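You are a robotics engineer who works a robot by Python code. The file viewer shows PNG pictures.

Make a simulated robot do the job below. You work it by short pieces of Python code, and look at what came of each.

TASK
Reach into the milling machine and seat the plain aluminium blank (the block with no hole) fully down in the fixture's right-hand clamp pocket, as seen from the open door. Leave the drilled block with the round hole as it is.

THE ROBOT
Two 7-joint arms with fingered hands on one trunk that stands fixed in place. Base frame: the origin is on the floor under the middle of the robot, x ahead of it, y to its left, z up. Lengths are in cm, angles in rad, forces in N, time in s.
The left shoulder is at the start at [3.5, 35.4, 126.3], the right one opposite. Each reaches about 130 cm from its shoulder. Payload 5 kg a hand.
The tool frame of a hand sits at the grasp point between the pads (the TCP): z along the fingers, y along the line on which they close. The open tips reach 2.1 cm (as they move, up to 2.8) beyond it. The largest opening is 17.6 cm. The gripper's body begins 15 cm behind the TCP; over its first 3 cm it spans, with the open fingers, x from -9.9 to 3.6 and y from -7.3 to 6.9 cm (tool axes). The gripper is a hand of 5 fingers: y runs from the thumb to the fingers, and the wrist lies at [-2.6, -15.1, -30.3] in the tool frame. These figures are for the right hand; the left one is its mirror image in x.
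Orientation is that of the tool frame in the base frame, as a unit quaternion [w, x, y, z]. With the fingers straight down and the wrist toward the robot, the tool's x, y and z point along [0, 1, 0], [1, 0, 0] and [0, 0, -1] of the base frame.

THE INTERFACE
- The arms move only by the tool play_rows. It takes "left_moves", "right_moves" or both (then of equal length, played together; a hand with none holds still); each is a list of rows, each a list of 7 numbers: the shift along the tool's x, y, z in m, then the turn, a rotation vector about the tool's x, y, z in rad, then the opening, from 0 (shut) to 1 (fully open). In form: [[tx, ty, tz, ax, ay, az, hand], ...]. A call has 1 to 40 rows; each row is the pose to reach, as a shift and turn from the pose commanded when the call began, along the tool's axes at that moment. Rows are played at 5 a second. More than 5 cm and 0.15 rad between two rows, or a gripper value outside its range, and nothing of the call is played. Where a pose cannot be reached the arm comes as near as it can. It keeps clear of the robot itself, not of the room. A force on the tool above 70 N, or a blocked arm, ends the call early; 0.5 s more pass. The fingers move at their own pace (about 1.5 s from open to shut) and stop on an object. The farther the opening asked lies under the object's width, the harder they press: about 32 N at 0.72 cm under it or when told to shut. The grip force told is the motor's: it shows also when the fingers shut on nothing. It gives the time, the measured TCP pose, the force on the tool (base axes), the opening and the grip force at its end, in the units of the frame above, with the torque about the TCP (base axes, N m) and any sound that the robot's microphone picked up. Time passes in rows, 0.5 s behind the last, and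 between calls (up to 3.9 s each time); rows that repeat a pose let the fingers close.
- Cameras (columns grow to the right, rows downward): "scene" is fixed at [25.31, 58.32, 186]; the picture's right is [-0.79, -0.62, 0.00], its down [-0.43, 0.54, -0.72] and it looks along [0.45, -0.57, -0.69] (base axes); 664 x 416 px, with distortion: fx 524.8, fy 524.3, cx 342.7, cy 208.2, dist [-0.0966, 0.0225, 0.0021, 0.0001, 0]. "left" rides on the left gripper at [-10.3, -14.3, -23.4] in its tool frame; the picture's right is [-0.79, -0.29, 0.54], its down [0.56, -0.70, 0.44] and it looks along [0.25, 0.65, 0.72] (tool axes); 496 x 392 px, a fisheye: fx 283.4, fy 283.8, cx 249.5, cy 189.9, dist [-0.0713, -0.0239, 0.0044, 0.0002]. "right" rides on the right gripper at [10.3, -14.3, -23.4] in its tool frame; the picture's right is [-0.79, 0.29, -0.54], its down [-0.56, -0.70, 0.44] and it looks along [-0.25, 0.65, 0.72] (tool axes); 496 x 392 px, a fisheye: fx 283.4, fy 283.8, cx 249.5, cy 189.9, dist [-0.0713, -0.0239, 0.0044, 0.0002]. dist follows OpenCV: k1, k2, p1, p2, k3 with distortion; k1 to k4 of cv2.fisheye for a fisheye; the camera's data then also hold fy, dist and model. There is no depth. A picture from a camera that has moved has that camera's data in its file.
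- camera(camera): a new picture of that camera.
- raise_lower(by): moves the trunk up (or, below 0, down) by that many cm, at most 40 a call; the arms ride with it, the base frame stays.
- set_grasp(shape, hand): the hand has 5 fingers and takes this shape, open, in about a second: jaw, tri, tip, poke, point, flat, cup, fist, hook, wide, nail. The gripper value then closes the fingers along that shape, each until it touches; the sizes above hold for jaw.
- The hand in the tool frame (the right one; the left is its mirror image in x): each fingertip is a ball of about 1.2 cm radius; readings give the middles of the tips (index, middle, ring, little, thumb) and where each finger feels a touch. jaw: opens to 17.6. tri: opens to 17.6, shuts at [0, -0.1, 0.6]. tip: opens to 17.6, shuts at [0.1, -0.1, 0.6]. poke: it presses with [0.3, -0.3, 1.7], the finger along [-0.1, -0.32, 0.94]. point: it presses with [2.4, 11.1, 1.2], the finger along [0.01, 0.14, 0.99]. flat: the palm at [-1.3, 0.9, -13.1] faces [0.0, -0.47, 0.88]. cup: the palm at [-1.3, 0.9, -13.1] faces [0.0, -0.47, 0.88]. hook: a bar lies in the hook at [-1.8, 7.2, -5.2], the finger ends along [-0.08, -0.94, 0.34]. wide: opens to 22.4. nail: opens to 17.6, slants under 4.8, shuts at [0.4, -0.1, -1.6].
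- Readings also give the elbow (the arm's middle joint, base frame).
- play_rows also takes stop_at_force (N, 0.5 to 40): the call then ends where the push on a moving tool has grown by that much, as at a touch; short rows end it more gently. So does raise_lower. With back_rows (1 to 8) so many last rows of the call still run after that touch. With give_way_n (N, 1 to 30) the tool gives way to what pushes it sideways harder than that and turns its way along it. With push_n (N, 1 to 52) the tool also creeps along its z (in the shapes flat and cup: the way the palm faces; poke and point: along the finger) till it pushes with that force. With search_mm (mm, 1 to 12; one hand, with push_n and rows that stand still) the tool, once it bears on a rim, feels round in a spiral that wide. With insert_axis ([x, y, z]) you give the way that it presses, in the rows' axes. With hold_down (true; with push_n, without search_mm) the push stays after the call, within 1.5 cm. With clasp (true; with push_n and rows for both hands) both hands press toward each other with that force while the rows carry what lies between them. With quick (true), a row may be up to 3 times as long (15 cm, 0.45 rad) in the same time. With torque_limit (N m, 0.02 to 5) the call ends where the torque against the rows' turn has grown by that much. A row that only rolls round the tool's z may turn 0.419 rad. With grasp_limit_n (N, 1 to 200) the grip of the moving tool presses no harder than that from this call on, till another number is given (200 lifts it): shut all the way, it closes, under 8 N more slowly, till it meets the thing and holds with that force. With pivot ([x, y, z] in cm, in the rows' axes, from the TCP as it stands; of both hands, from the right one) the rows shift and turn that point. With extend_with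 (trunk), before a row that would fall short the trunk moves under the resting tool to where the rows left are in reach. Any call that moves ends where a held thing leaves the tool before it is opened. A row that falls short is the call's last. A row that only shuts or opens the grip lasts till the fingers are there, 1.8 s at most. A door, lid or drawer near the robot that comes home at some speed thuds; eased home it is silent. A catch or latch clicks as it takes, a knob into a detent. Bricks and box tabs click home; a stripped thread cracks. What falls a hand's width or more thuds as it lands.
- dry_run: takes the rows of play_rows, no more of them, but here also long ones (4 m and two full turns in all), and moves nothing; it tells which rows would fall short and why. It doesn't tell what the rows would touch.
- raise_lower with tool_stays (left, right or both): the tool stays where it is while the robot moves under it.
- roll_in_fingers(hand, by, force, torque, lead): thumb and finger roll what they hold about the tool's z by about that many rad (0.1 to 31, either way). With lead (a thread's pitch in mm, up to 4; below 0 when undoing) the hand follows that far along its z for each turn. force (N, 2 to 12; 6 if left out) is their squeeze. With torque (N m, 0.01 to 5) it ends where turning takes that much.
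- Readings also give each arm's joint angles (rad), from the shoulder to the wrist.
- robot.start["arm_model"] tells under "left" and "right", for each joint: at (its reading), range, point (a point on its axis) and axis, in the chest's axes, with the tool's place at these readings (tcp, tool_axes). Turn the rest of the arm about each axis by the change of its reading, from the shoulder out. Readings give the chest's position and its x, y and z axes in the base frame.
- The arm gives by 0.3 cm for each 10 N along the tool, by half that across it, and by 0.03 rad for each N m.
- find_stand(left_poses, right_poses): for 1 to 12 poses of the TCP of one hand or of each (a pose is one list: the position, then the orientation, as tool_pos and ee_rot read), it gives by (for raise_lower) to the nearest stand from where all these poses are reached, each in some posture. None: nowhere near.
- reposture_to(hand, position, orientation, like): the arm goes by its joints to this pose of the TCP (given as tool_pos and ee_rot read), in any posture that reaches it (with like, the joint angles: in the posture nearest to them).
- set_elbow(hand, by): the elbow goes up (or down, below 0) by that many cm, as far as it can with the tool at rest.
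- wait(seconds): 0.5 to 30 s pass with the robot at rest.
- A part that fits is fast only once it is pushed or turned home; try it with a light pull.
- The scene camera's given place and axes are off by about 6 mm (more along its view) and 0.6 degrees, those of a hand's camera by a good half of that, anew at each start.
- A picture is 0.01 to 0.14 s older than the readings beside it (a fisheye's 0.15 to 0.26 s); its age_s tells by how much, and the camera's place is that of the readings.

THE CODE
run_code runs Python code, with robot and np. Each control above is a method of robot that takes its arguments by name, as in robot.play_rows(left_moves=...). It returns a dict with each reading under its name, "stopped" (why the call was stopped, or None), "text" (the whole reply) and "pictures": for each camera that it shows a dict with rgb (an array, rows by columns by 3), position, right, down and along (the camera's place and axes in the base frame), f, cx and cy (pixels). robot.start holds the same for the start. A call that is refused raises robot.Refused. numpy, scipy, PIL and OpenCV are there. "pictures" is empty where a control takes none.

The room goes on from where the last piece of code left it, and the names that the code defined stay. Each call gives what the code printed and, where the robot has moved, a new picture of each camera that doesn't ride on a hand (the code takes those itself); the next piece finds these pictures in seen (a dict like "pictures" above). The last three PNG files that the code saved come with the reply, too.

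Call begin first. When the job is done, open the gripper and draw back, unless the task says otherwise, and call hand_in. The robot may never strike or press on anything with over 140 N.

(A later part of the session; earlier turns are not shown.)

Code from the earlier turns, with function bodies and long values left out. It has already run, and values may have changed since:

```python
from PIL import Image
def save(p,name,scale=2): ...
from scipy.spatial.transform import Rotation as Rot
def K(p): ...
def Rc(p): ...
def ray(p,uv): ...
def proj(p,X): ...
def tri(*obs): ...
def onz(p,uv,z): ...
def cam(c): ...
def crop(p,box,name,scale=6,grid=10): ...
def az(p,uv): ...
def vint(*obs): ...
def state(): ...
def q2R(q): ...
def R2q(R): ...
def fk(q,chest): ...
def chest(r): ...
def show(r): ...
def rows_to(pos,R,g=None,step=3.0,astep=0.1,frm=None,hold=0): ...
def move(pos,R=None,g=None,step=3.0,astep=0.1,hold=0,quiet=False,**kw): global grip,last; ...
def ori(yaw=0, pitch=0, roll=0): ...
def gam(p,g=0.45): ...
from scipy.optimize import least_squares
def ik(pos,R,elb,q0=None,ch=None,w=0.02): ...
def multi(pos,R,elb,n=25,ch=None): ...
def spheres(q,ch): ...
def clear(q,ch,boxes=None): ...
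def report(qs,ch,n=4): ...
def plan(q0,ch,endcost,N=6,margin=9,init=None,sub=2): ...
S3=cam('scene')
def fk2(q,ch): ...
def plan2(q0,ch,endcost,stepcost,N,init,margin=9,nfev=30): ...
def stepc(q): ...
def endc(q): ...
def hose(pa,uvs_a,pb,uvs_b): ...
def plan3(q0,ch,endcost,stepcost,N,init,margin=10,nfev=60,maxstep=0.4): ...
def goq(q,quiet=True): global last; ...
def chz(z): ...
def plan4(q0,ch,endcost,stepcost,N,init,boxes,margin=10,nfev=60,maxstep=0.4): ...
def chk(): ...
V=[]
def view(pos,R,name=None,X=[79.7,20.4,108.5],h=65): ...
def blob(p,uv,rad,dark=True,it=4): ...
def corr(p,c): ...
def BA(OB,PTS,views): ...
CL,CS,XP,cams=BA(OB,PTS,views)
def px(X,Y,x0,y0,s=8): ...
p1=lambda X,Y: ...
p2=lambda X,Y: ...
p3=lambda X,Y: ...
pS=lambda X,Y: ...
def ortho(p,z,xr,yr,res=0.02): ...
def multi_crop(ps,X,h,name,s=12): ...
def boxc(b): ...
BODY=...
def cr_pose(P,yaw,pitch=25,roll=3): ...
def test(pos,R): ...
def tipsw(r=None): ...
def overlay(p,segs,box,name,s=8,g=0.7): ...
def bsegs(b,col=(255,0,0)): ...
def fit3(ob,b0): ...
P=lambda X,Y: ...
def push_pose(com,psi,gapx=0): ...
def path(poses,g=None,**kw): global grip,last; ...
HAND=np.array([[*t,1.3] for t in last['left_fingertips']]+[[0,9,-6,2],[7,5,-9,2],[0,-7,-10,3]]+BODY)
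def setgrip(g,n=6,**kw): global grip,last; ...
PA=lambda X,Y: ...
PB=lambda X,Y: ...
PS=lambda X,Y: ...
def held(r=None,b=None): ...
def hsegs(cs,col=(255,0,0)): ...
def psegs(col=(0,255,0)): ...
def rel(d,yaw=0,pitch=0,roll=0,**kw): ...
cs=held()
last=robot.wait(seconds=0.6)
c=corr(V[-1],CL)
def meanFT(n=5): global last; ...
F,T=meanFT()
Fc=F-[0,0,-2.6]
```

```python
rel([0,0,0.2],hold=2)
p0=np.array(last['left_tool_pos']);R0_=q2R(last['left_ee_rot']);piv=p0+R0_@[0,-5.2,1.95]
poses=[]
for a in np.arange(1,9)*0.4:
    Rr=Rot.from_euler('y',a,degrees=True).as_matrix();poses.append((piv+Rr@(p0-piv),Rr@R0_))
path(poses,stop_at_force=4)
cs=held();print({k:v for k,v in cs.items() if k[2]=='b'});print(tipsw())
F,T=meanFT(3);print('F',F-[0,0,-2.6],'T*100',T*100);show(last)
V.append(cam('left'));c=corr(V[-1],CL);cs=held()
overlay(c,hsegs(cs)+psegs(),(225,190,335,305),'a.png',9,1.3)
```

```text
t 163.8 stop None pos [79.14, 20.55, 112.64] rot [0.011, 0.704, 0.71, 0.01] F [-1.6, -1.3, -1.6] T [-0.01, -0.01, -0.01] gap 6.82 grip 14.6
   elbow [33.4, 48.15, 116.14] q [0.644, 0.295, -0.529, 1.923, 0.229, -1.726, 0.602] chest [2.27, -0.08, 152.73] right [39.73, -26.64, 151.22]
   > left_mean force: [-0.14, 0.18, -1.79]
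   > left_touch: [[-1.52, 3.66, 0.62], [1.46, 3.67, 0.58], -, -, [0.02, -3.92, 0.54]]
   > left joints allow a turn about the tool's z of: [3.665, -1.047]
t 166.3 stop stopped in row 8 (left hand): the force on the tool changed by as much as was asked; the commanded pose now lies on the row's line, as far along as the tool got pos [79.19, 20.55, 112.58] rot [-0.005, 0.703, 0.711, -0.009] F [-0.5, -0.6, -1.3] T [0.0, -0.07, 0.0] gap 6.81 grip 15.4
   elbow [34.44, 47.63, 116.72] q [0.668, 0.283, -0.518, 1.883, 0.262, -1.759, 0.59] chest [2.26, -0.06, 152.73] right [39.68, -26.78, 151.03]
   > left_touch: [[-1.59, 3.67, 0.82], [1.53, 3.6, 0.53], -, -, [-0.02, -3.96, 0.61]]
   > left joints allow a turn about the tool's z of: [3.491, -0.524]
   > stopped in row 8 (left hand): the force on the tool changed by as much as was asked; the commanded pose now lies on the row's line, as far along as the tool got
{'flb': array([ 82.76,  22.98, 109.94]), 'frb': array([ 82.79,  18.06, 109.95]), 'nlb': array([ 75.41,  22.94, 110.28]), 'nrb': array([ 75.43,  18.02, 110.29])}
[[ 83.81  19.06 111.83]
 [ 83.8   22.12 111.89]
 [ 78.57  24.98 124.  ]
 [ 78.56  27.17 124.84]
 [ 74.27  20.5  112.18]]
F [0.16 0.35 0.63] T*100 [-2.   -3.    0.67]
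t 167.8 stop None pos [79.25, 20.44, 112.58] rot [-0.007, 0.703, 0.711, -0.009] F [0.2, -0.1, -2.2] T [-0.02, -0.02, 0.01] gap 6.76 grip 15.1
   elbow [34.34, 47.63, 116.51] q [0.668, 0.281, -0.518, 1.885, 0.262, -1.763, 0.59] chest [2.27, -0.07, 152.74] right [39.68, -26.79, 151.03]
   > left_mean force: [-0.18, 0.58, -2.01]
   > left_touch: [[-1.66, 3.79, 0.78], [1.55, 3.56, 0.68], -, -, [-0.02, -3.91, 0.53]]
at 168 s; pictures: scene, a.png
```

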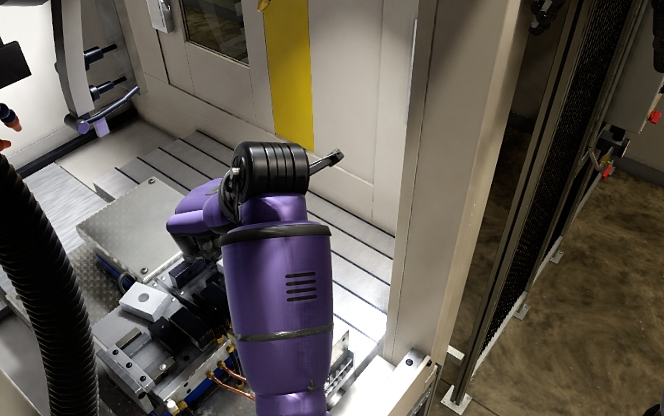

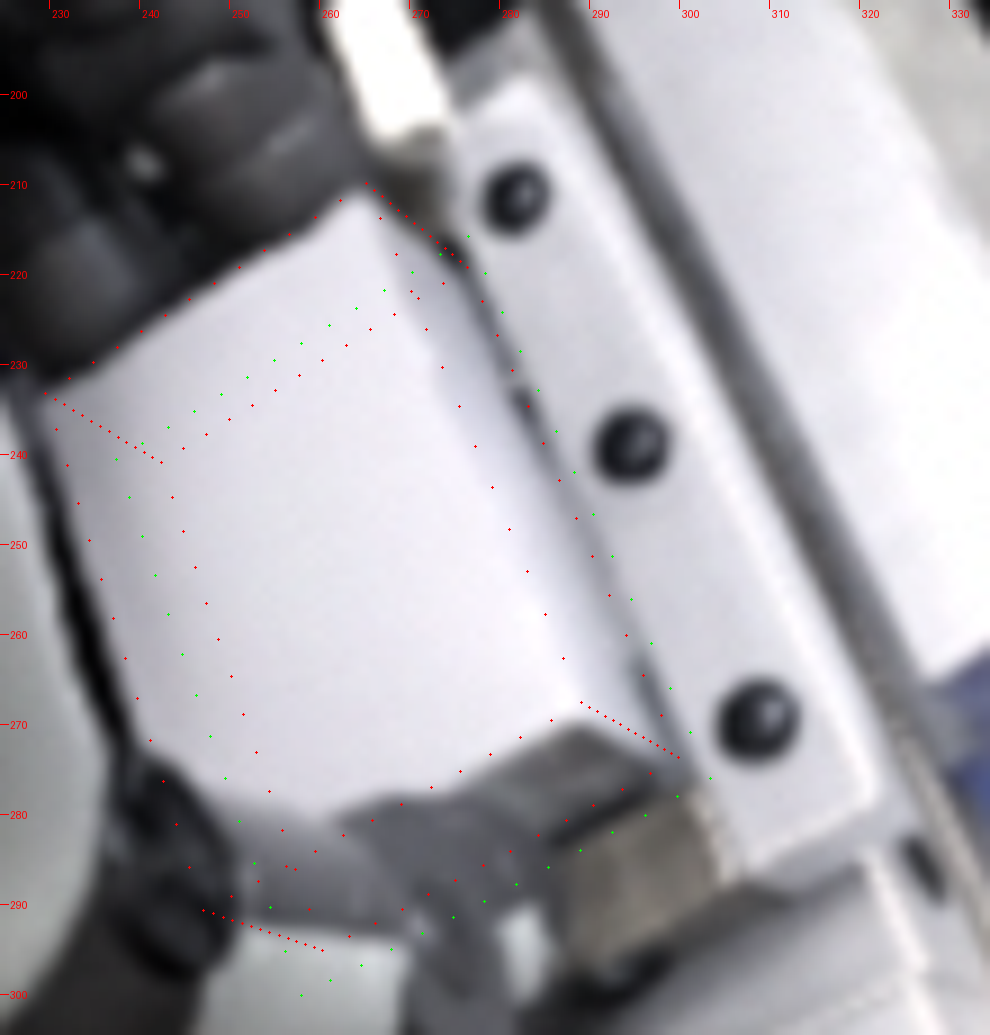

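```python
setgrip(0.0,8,grasp_limit_n=1);show(last);print(last['left_fingertips'])
F,T=meanFT(3);print('F',F,'T*100',T*100);show(last)
V.append(cam('left'));c=corr(V[-1],CL)
SEAT=[79.1,20.5,112.02,0,7.5,5.0,2.5]
overlay(c,bsegs(SEAT)+psegs(),(225,190,335,305),'a.png',9,1.3)
```

```text
t 169.7 stop None pos [79.25, 20.48, 112.6] rot [-0.007, 0.704, 0.711, -0.009] F [0.0, -0.1, 0.2] T [0.01, -0.01, -0.04] gap 6.92 grip 0.4
   elbow [34.37, 47.66, 116.85] q [0.668, 0.283, -0.518, 1.885, 0.262, -1.763, 0.59] chest [2.26, -0.08, 152.74] right [39.67, -26.79, 151.03]
   > left_mean force: [-0.04, 0.3, -1.26]
   > left_touch: [[-1.72, 3.81, 0.77], [1.46, 3.61, 0.76], -, -, [0.08, -3.82, 0.7]]
   > left joints allow a turn about the tool's z of: [3.491, -0.524]
[[-1.62, 4.63, 0.73], [1.56, 4.73, 0.67], [4.44, -1.27, -10.08], [6.27, -1.34, -11.19], [-0.06, -5.24, 0.6]]
F [0.32 0.48 0.12] T*100 [-2.67  2.33 -0.33]
t 171.2 stop None pos [79.24, 20.48, 112.59] rot [-0.007, 0.704, 0.711, -0.009] F [1.2, -0.2, 0.6] T [-0.01, -0.01, 0.02] gap 6.99 grip 1.3
   elbow [34.37, 47.66, 116.85] q [0.668, 0.283, -0.518, 1.885, 0.262, -1.763, 0.59] chest [2.26, -0.07, 152.74] right [39.68, -26.79, 151.03]
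   > left_mean force: [0.26, 0.38, 0.08]
   > left_touch: [[-1.75, 3.82, 0.86], [1.48, 3.55, 0.72], -, -, [0.02, -3.9, 0.65]]
at 171 s; pictures: scene, a.png
```

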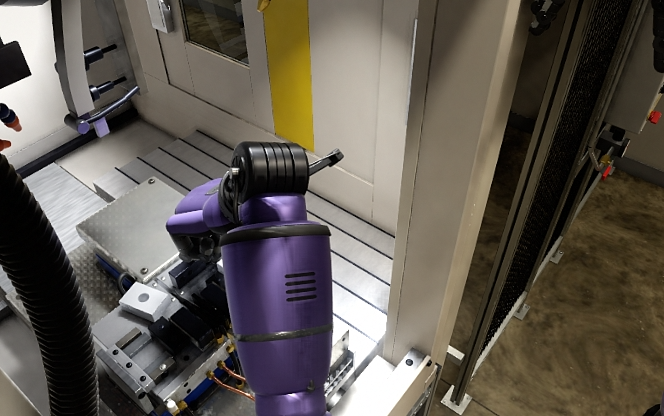

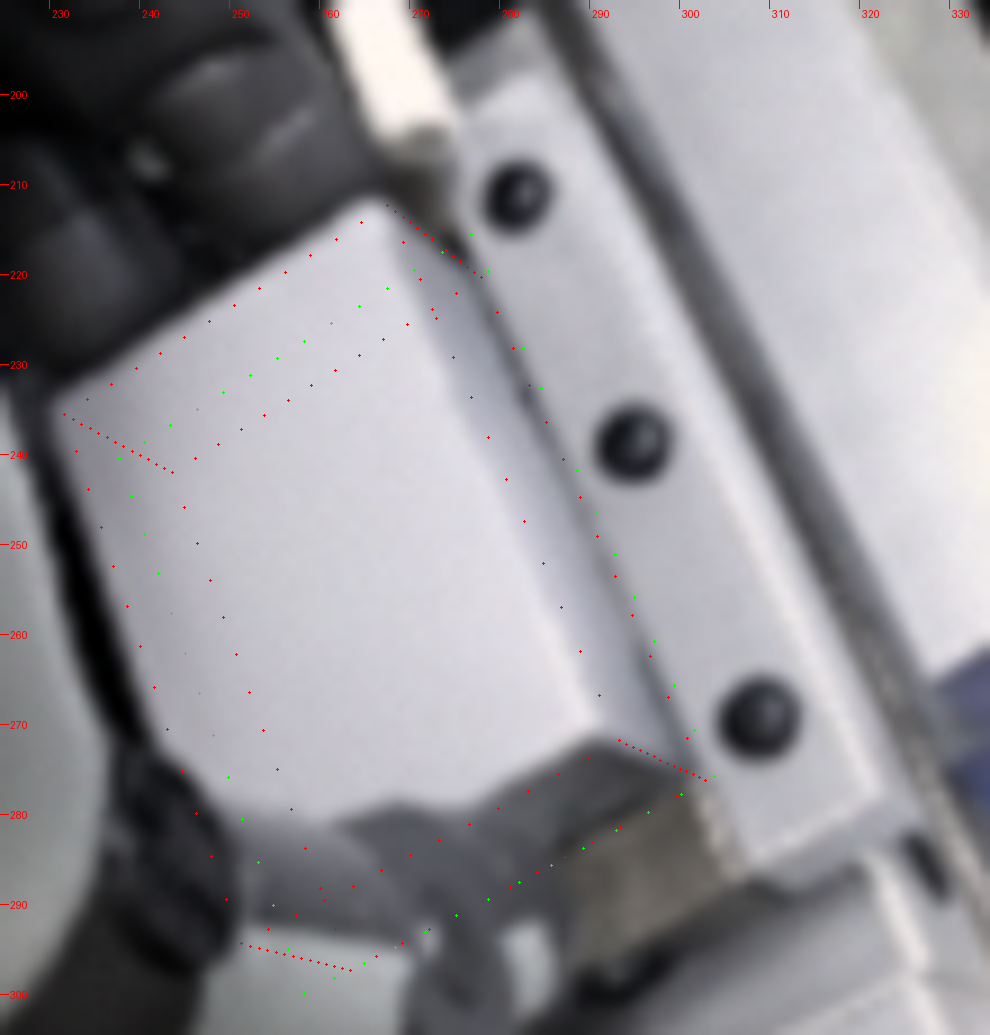

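```python
setgrip(0.47,5,grasp_limit_n=15);show(last)
rel([0,0.1,3.5],step=0.4,stop_at_force=5,hold=1)
V.append(cam('left'));c=corr(V[-1],CL)
overlay(c,bsegs(SEAT)+psegs(),(235,205,345,320),'a.png',9,1.3)
```

```text
t 173.4 stop None pos [79.1, 20.5, 112.64] rot [-0.005, 0.703, 0.711, -0.008] F [-2.4, -0.5, 2.4] T [0.0, -0.09, 0.02] gap 8.31 grip 0.0
   elbow [34.37, 47.66, 116.85] q [0.667, 0.283, -0.518, 1.888, 0.258, -1.763, 0.592] chest [2.22, -0.08, 152.74] right [39.64, -26.8, 151.04]
   > left_mean force: [-1.35, 0.05, 1.07]
   > left_touch: [-, [1.54, 7.18, 0.72], -, -, -]
   > left joints allow a turn about the tool's z of: [3.491, -0.524]
t 175.6 stop None pos [79.16, 20.71, 115.98] rot [-0.006, 0.703, 0.711, -0.009] F [0.1, -1.1, -0.4] T [0.04, -0.04, 0.0] gap 8.35 grip 0.0
   elbow [36.17, 47.14, 118.16] q [0.712, 0.272, -0.503, 1.897, 0.279, -1.819, 0.583] chest [2.26, -0.08, 152.74] right [39.67, -26.8, 151.03]
   > left joints allow a turn about the tool's z of: [3.491, -0.524]
at 176 s; pictures: scene, a.png
```

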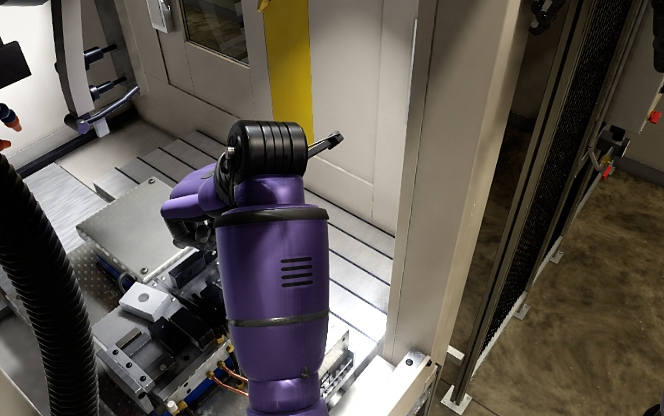

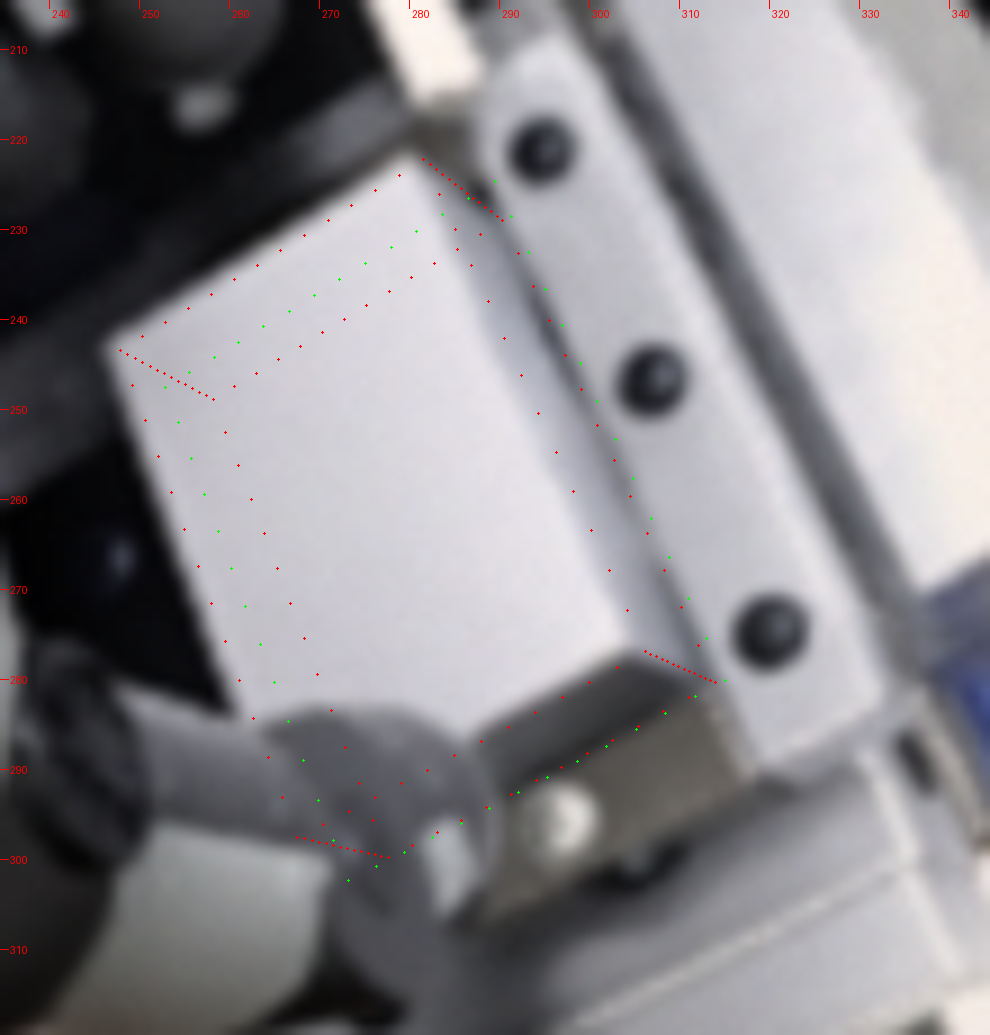

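```python
move([79,25,120],ori(0,5),step=2,quiet=True)
move([79,29,119],ori(0,5),hold=2,quiet=True);V.append(cam('left'));d1=corr(V[-1],CL)
move([79,28,125],ori(0,38),hold=2);chk();V.append(cam('left'));d3=corr(V[-1],CL)
move([72,22,128],ori(0,30),hold=2);chk();V.append(cam('left'));d4=corr(V[-1],CL);S5=corr(cam('scene'),CS)
for p,n in ((d1,'a.png'),(d3,'b.png')):
    u=proj(p,[79.1,20.5,111])[0].astype(int);overlay(p,bsegs(SEAT),(u[0]-50,u[1]-50,u[0]+50,u[1]+50),n,10,1.2);print(u-50)
```

```text
t 179.7 stop None pos [78.92, 28.13, 124.89] rot [0.229, 0.667, 0.67, 0.231] F [-0.2, 0.1, 0.4] T [0.01, -0.02, 0.04] gap 8.33 grip 0.0
   elbow [21.29, 57.22, 112.29] q [0.367, 0.48, -0.433, 2.293, -0.112, -1.265, 0.661] chest [2.21, -0.08, 152.75] right [39.72, -26.7, 151.08]
   > left_mean force: [-0.09, 0.15, 0.98]
   > left joints allow a turn about the tool's z of: [5.061, -1.571]
   clear {'rjamb': (10.5, 21), 'fix': (7.8, 11), 'hose': (9.6, 16)} wrist [ 48.72  30.44 139.46]
t 181.1 stop None pos [72.01, 21.96, 128.05] rot [0.182, 0.682, 0.685, 0.183] F [-0.9, 0.1, -0.1] T [-0.01, 0.07, -0.08] gap 8.33 grip 0.0
   elbow [27.27, 51.57, 112.61] q [0.496, 0.365, -0.522, 2.407, -0.084, -1.646, 0.618] chest [2.27, -0.02, 152.75] right [39.85, -26.66, 151.06]
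   > left_mean force: [-1.32, -0.67, 0.18]
   > left joints allow a turn about the tool's z of: [4.712, -1.222]
   clear {'rjamb': (4.6, 21), 'rwall': (10.9, 21), 'fix': (11.4, 11)} wrist [ 44.2   24.5  146.61]
[299 186]
[324 247]
at 181 s; pictures: scene, a.png, b.png
```

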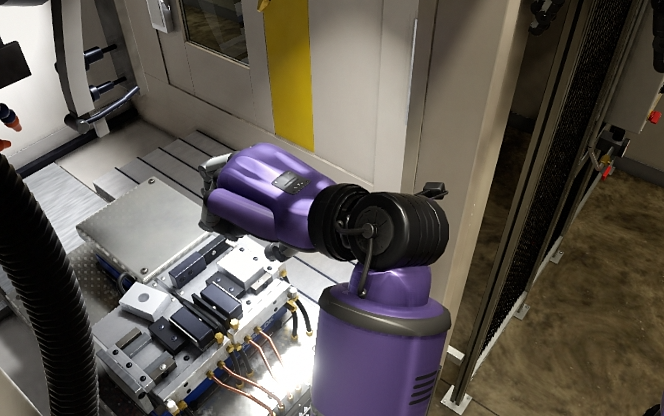

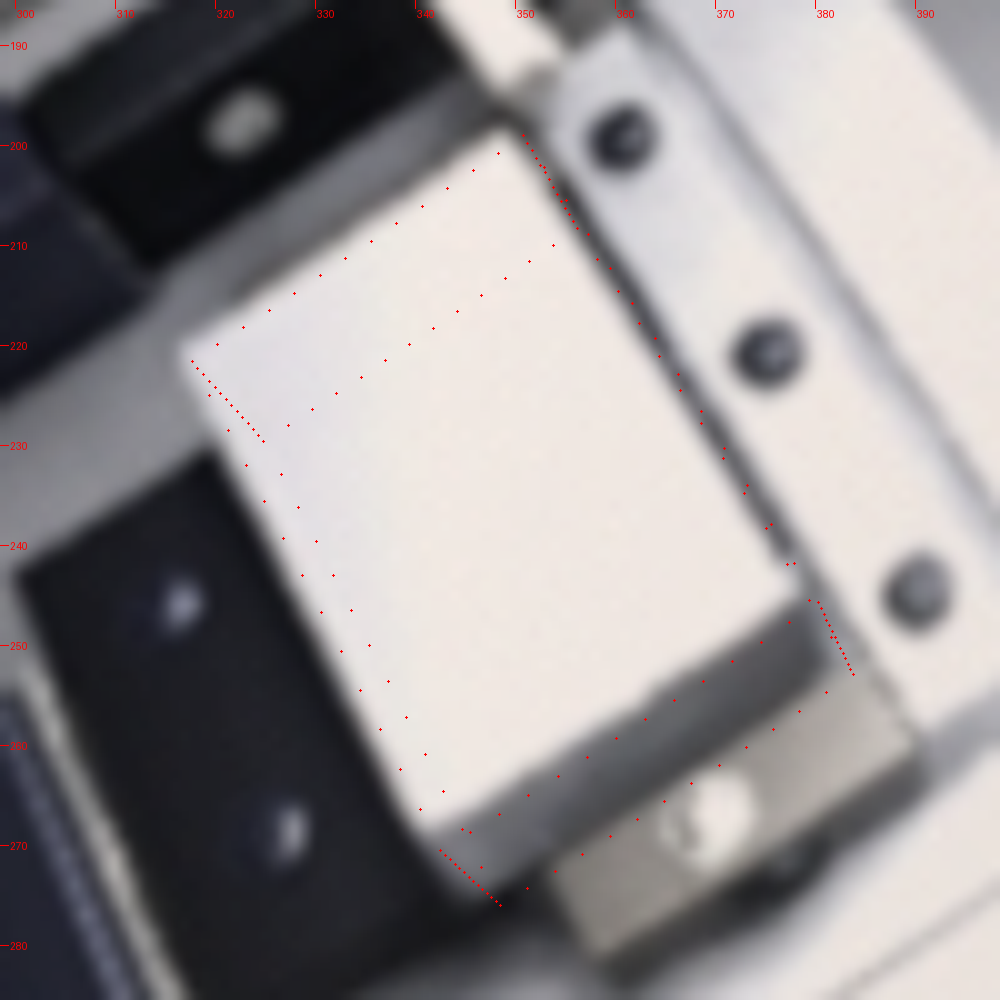

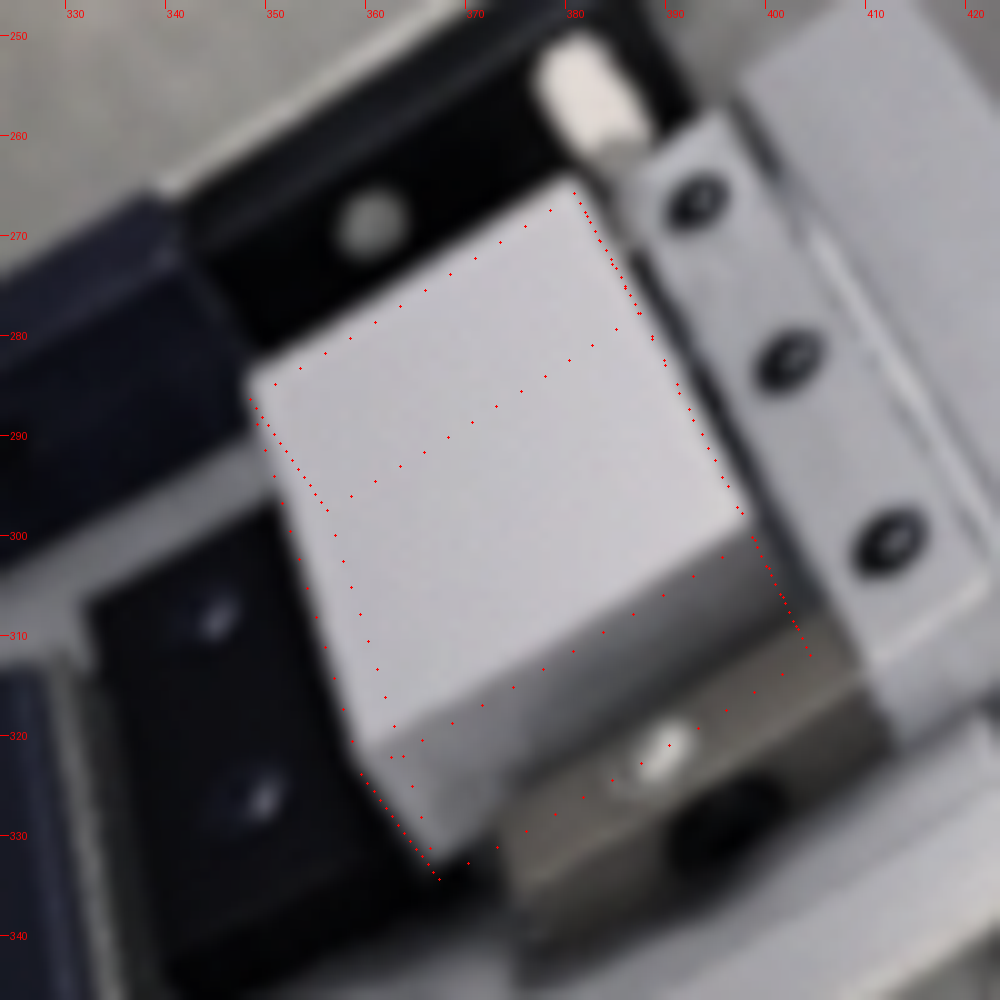

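```python
def refine(p):
    ks=['f1','f2','f3','base'];uv=[]
    for k in ks:
        d=np.linalg.norm(XP[k]-p['position']);uv.append(blob(p,proj(p,XP[k])[0],max(2.2,0.55*p['f']/d)))
    s=least_squares(lambda c:np.r_[(proj(corr(p,c),[XP[k] for k in ks])-uv).ravel()/0.2,c[:3]/0.05,c[3:]/0.003],np.zeros(6));print(s.fun[:8]*.2)
    return corr(p,s.x)
e1,e3,e4,eS=refine(d1),refine(d3),refine(d4),refine(S5)
u=proj(eS,[79.1,20.5,111])[0].astype(int);print(u-42);overlay(eS,bsegs(SEAT),(u[0]-42,u[1]-42,u[0]+42,u[1]+42),'a.png',12,1.3)
u=proj(e4,[79.1,20.5,111])[0].astype(int);print(u-42);overlay(e4,bsegs(SEAT),(u[0]-42,u[1]-42,u[0]+42,u[1]+42),'b.png',12,1.0)
overlay(e3,bsegs(SEAT),(324,247,424,347),'c.png',10,0.6)
```

```text
[ 0.05 -0.06 -0.03  0.03  0.02 -0.08 -0.    0.13]
[-0.03  0.05  0.09  0.04 -0.12  0.12  0.04 -0.13]
[-0.01 -0.12 -0.   -0.06  0.17 -0.16 -0.13  0.28]
[-0.25 -0.07  0.04  0.05  0.15 -0.13  0.06  0.15]
[198 225]
[288 247]
at 181 s; pictures: a.png, b.png, c.png
```

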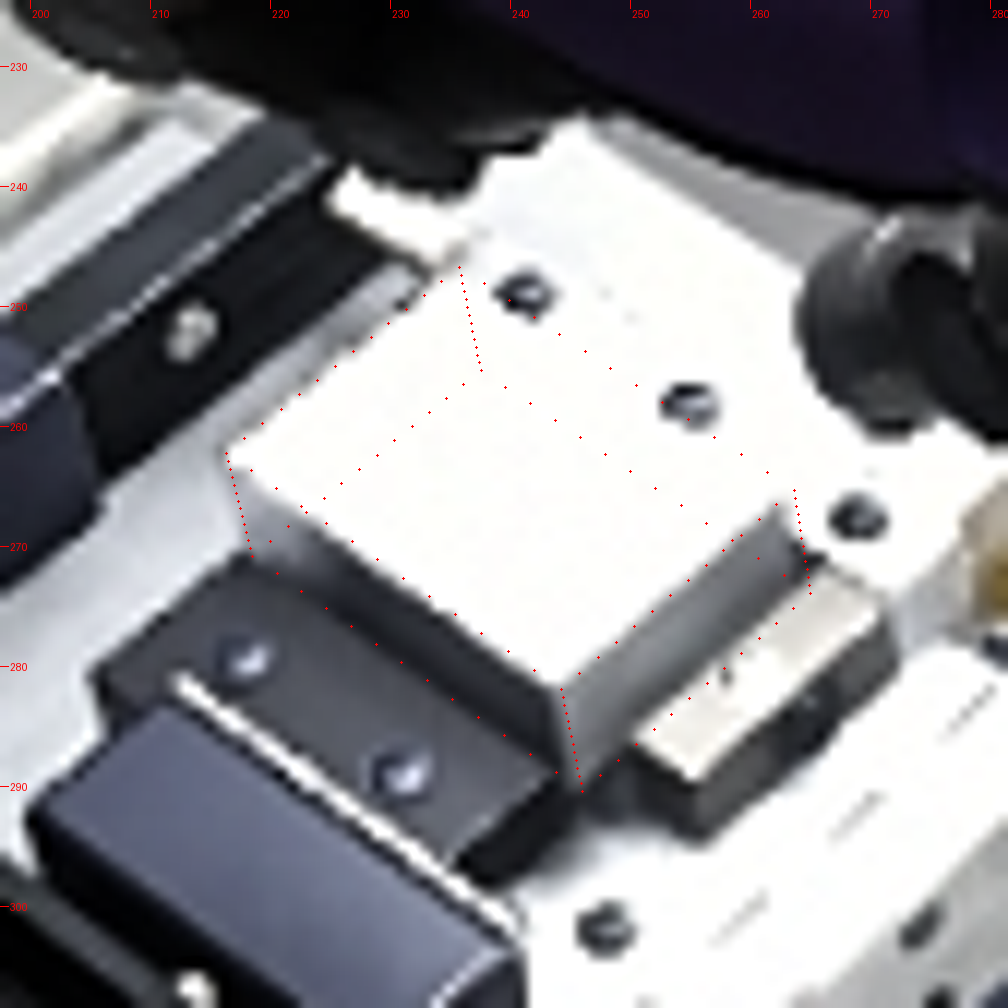

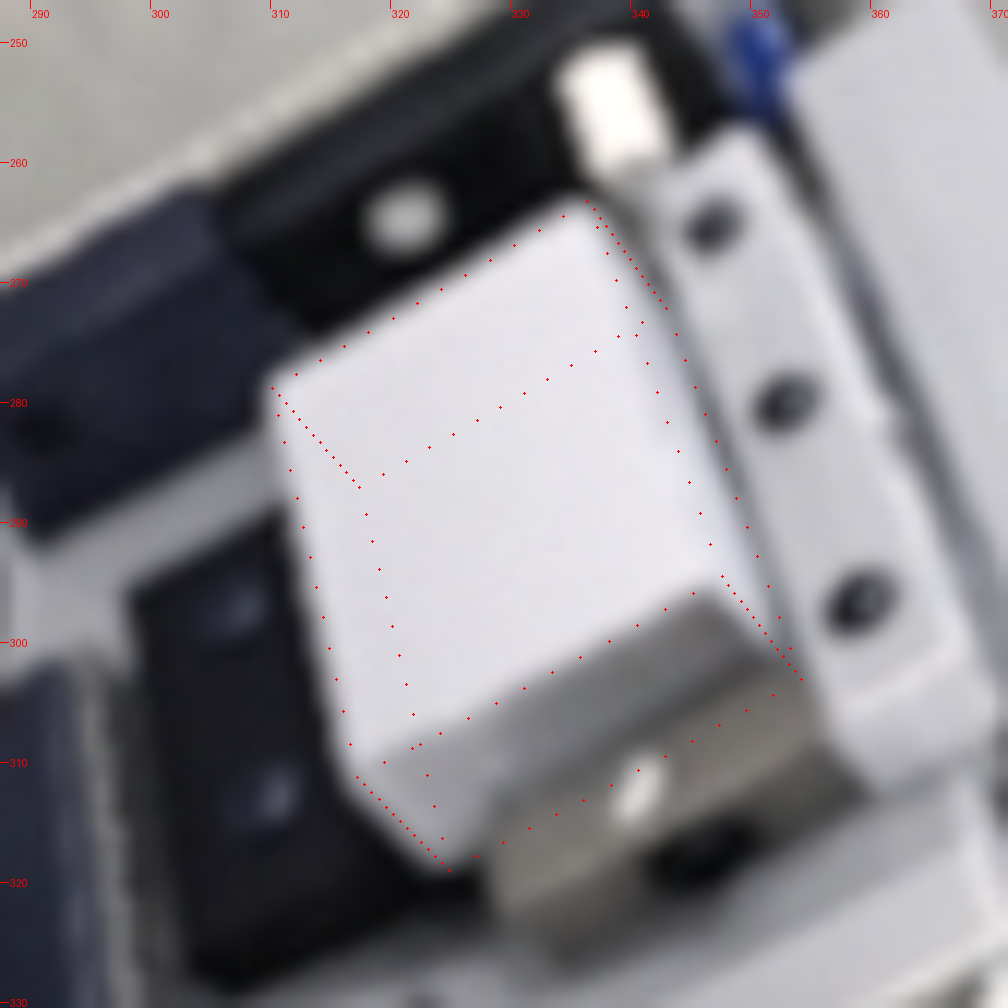

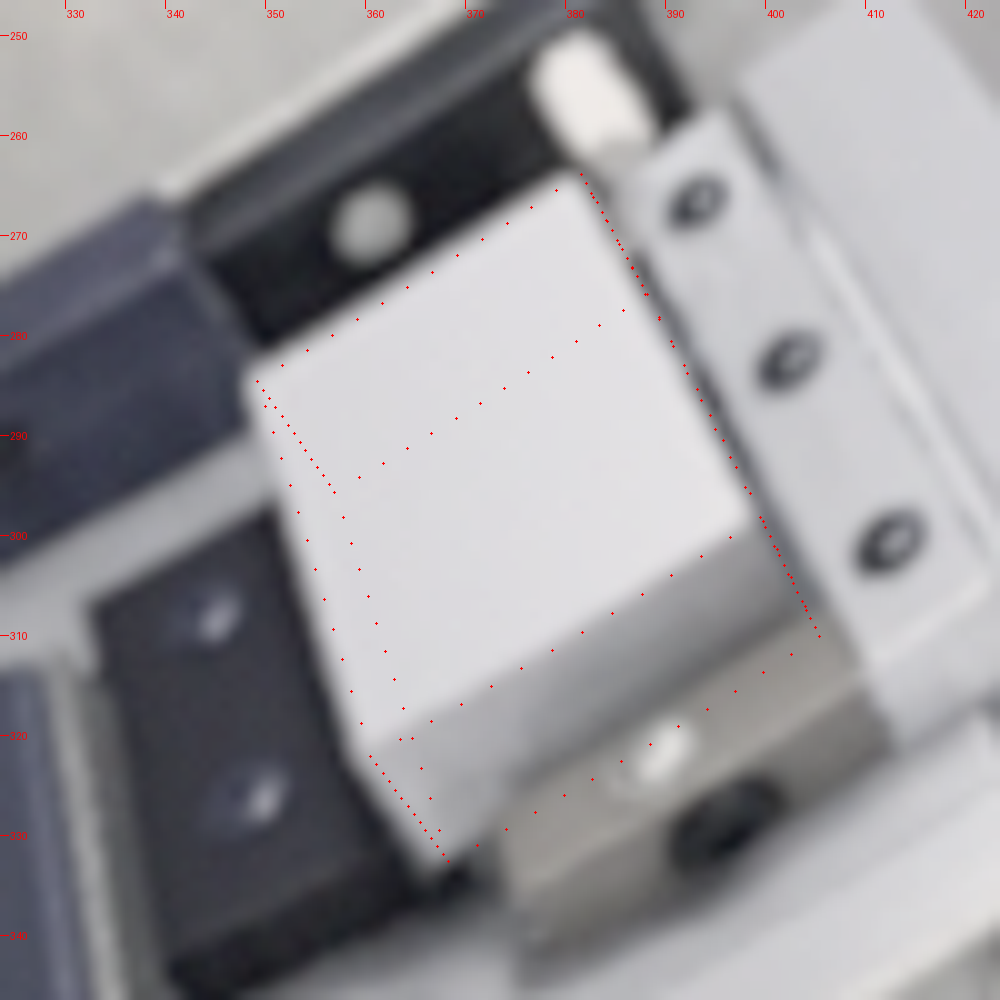

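```python
move([76,23,123],ori(0,19),quiet=True)
last=robot.set_grasp(shape='poke',hand='left');grip=1.0;print(last['left_fingertips'])
TP=np.array([-0.3,-0.3,1.7]);Rp=ori(0,19)
HAND[:5,:3]=last['left_fingertips'];test(np.array([76.6,20.6,112.0])-Rp@TP,Rp);test(np.array([81.0,16.5,110.2])-Rp@TP,Rp)
def probe(x,y,z0,z1,f=5):
    move(np.array([x,y,114.0])-Rp@TP,Rp,step=2,quiet=True)
    move(np.array([x,y,z0])-Rp@TP,Rp,step=0.5,quiet=True,stop_at_force=5)
    move(np.array([x,y,z1])-Rp@TP,Rp,step=0.1,stop_at_force=f,quiet=True);st=last['stopped']
    F,T=meanFT(2);print((x,y),'stop',bool(st),'tip',tipsw()[0],'F',F,last.get('left_touch'))
    rel([0,0,114.0-z1-0.7],step=1,quiet=True)
probe(76.7,20.6,112.9,111.3)
probe(81.5,20.6,112.9,111.3)
```

```text
[[-0.32, 1.26, 0.93], [1.62, -0.57, -7.29], [4.28, -1.3, -8.85], [6.49, -1.47, -10.11], [-1.75, -0.01, -6.93]]
[ 76.33  20.9  113.71] e 0.0 [ 0.33  0.15 -0.38  2.17 -0.12 -1.5   0.4 ] elb [ 22.95  41.6  106.56] {'rjamb': (3.6, 21), 'rwall': (7.6, 21), 'fix': (-0.4, 7)}
[ 80.73  16.8  111.91] e 0.0 [ 0.4   0.13 -0.45  2.03 -0.15 -1.44  0.47] elb [ 26.13  40.22 107.79] {'rjamb': (-0.0, 21), 'rwall': (3.5, 21), 'fix': (-2.2, 7), 'body': (7.8, 0)}
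(76.7, 20.6) stop True tip [ 76.58  20.72 113.08] F [-0.17 -0.01  0.36] [[-0.45, -0.44, 1.55], None, None, None, None]
(81.5, 20.6) stop True tip [ 81.66  20.69 113.18] F [0.2  0.04 1.66] [[-0.83, 0.7, 2.03], None, None, None, None]
at 199 s; pictures: scene
```

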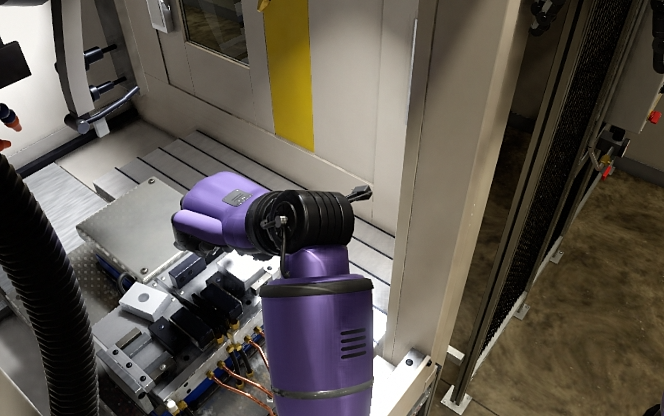

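```python
move([77,25,124],ori(0,22),quiet=True);move([72,28,127],ori(0,25));chk()
last=robot.set_grasp(shape='jaw',hand='left');grip=1.0;setgrip(1.0,3,grasp_limit_n=200);print(last['left_finger_gap'])
HAND=np.array([[*t,1.3] for t in last['left_fingertips']]+[[0,10,-6,2],[7.5,9,-8,2],[0,-9,-8,3]]+BODY)
V.append(cam('left'));save(V[-1],'a.png',2)
way=[([66,26,124],ori(-22,25)),([57,25,121],ori(-45,25)),([46,27,117],ori(-68,25)),([35,31,113],ori(-82,22)),([28,35,110],ori(-88,20))]
ch=chest(last);q=np.array(last['left_joint angles']);el=np.array(last['left_elbow'])
for p,R in way:
    q,pts,e=ik(np.array(p,float),R,el,q,w=0.005);el=pts[3];c=clear(q,ch)
    print(p,round(e,2),q,el,pts[5],{k:(round(float(v.min()),1),int(v.argmin())) for k,v in c.items() if v.min()<10})
```

```text
t 201.3 stop None pos [72.0, 27.92, 126.97] rot [0.157, 0.691, 0.689, 0.154] F [-0.3, -0.3, -0.5] T [-0.06, 0.01, -0.02] gap 0.01 grip 0.0
   elbow [25.54, 55.54, 113.45] q [0.466, 0.442, -0.377, 2.402, 0.103, -1.644, 0.574] chest [2.23, -0.06, 152.83] right [39.87, -27.03, 150.82]
   > left joints allow a turn about the tool's z of: [4.363, -1.222]
   clear {'lwall': (11.8, 2), 'rjamb': (10.8, 21), 'hose': (9.5, 16)} wrist [ 45.71  30.73 147.63]
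17.4
[66, 26, 124] 0.0 [ 0.26  0.47 -0.14  2.47  0.52 -1.44  0.24] [ 18.92  57.68 110.3 ] [ 42.46  38.35 145.06] {}
[57, 25, 121] 0.0 [ 0.08  0.45  0.1   2.48  1.02 -1.4  -0.2 ] [ 10.92  57.48 108.3 ] [ 40.15  45.56 142.06] {}
[46, 27, 117] 0.0 [-0.07  0.4   0.31  2.42  1.46 -1.59 -0.64] [  4.34  55.97 107.14] [ 38.53  52.51 138.06] {'lwall': (9.2, 6)}
[35, 31, 113] 0.0 [-0.19  0.34  0.47  2.44  1.64 -1.85 -0.87] [ -1.89  53.45 106.54] [ 34.08  56.44 135.41] {'lwall': (6.7, 6)}
[28, 35, 110] 0.0 [-0.32  0.31  0.59  2.44  1.71 -1.99 -1.03] [ -7.79  52.36 107.33] [ 29.77  59.6  133.28] {'lwall': (6.8, 6), 'body': (6.6, 7)}
at 203 s; pictures: scene, a.png
```

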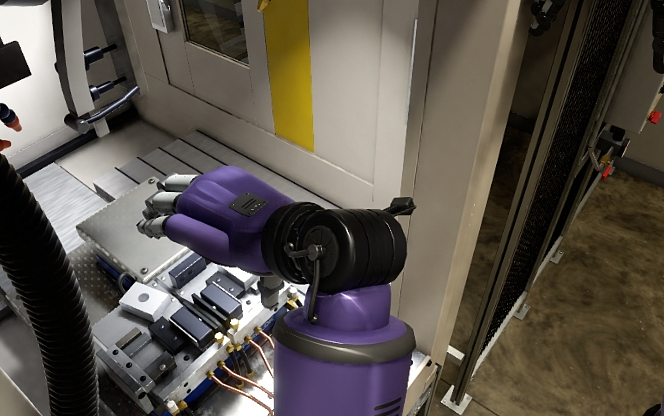

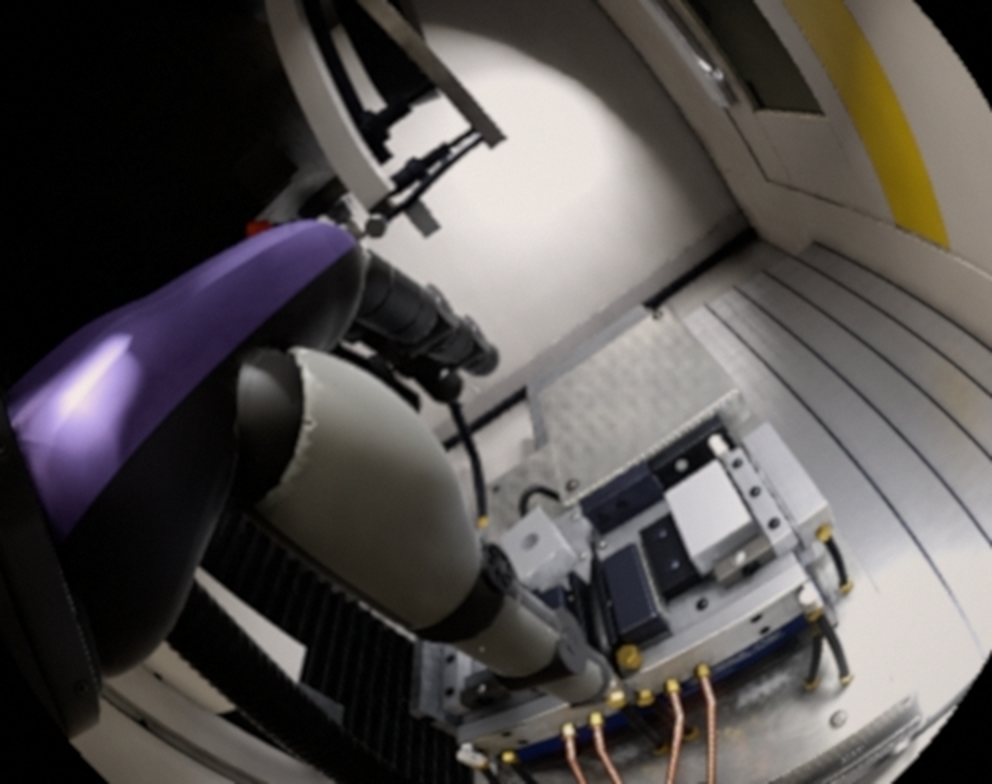

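```python
for p,R in way[:4]:
    move(p,R,step=2,astep=0.08);chk()
    if last['stopped'] or 'out of reach' in last['text']: break
S6=cam('scene')
a=S3['rgb'][160:416,60:330];b=S6['rgb'][160:416,60:330]
Image.fromarray(np.hstack([a,b])).resize((1620,768),Image.LANCZOS).save('a.png')
```

```text
t 204.6 stop None pos [65.92, 26.01, 124.04] rot [0.178, 0.809, 0.547, 0.122] F [0.9, -0.8, -0.5] T [0.01, -0.01, 0.0] gap 17.4 grip 0.1
   elbow [17.35, 63.35, 114.65] q [0.297, 0.614, -0.227, 2.463, 0.531, -1.358, 0.377] chest [2.25, -0.06, 152.83] right [39.9, -27.03, 150.8]
   > left joints allow a turn about the tool's z of: [4.189, -1.571]
   clear {'fix': (11.8, 11), 'hose': (11.1, 16)} wrist [ 42.78  38.24 145.05]
t 206.3 stop None pos [57.15, 24.95, 121.15] rot [0.202, 0.901, 0.374, 0.088] F [0.0, -0.1, -0.1] T [-0.04, 0.02, -0.01] gap 17.4 grip 0.1
   elbow [8.19, 72.15, 119.46] q [0.073, 0.833, -0.079, 2.471, 1.028, -1.037, 0.017] chest [2.2, -0.06, 152.83] right [39.86, -27.02, 150.82]
   > left joints allow a turn about the tool's z of: [3.84, -0.175]
   clear {'fix': (11.5, 8)} wrist [ 40.32  45.39 141.87]
t 208.9 stop None pos [45.87, 27.15, 116.86] rot [0.211, 0.959, 0.186, 0.038] F [-0.5, 0.9, -0.4] T [-0.03, -0.01, -0.02] gap 17.4 grip 0.0
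   elbow [-0.19, 76.59, 124.55] q [-0.208, 0.969, 0.113, 2.414, 1.635, -0.979, -0.618] chest [2.27, 0.09, 152.7] right [39.89, -27.03, 150.81]
   > left joints allow a turn about the tool's z of: [3.316, -0.349]
   clear {'lwall': (8.9, 5)} wrist [ 39.04  52.66 137.87]
t 210.8 stop None pos [34.91, 31.06, 112.94] rot [0.192, 0.979, 0.068, 0.016] F [0.5, -1.0, -0.5] T [0.35, 0.08, -0.06] gap 17.4 grip 0.1
   elbow [-8.9, 76.2, 126.08] q [-0.496, 0.937, 0.335, 2.431, 1.84, -1.166, -0.984] chest [2.23, 0.11, 152.7] right [39.86, -27.01, 150.84]
   > left joints allow a turn about the tool's z of: [2.793, -0.349]
   clear {'lwall': (6.4, 6)} wrist [ 34.34  56.64 135.15]
at 211 s; pictures: scene, a.png
```

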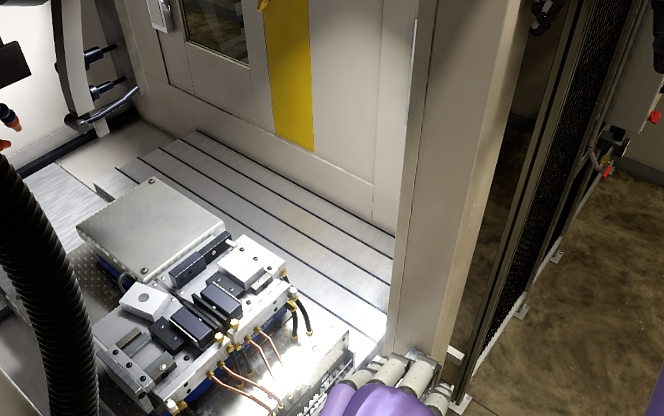

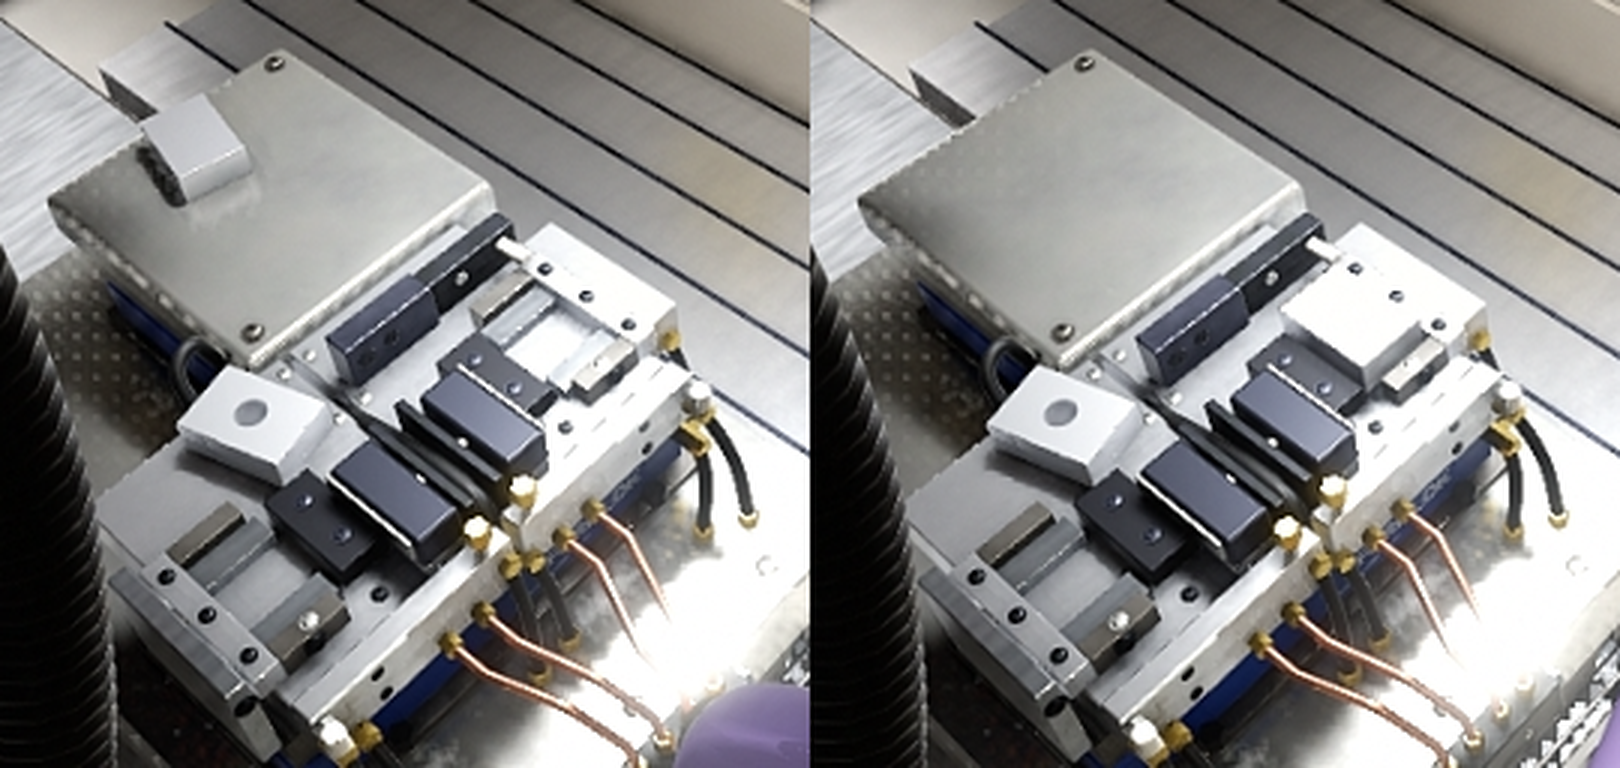

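```python
r=robot.wait(seconds=2);print(r['text'])
```

```text
time_s: 212.8
left_tool_pos: [34.91, 31.08, 112.95]
left_ee_rot: [0.189, 0.98, 0.067, 0.013]
left_force: [-0.2, -0.2, 0.0]
left_mean force: [0.04, -0.08, -0.1]
left_ft_torque: [0.01, 0.03, 0.0]
left_finger_gap: 17.4
left_grasp_force: 0.0
left_shape: jaw
left_fingertips: [[-1.18, 9.95, 0.57], [1.91, 9.97, 0.69], [4.83, 10.17, 0.05], [7.57, 9.52, -3.0], [-0.04, -10.19, 0.42]]
left_joint angles: [-0.489, 0.946, 0.328, 2.431, 1.838, -1.169, -0.976]
left_elbow: [-8.23, 76.77, 126.04]
right_tool_pos: [39.9, -27.03, 150.81]
right_ee_rot: [0.001, 0.708, 0.707, -0.001]
right_force: [-0.4, 1.3, 0.8]
right_mean force: [0.1, -0.1, -0.1]
right_ft_torque: [-0.01, 0.02, 0.0]
right_finger_gap: 17.57
right_grasp_force: 0.2
right_shape: jaw
right_fingertips: [[1.05, 10.01, 0.63], [-1.94, 9.94, 0.63], [-4.85, 10.11, 0.07], [-7.53, 9.81, -3.21], [0.08, -10.05, 0.37]]
right_joint angles: [1.876, 0.85, -0.86, 2.543, -1.335, 2.012, -1.478]
right_elbow: [34.71, -70.83, 165.56]
trunk travel left (down, up): [-68.6, 11.5]
chest position: [2.26, 0.09, 152.7]
chest axes: [[0.9999, 0.0, -0.0163], [0.0, 1.0, 0.0], [0.0163, 0.0, 0.9999]]
at 213 s; pictures: scene
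```

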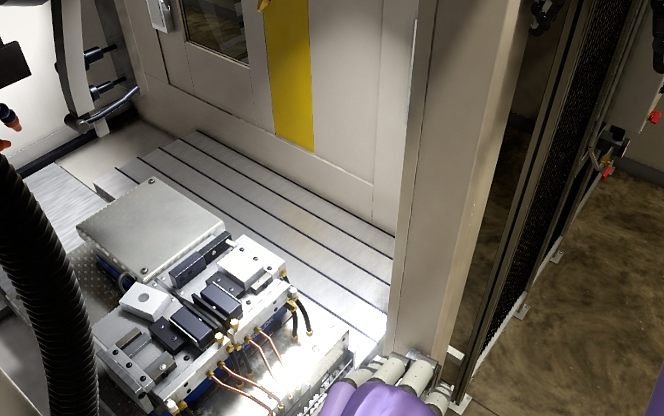

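Request:
hand_in()

```text
Handed in.
```

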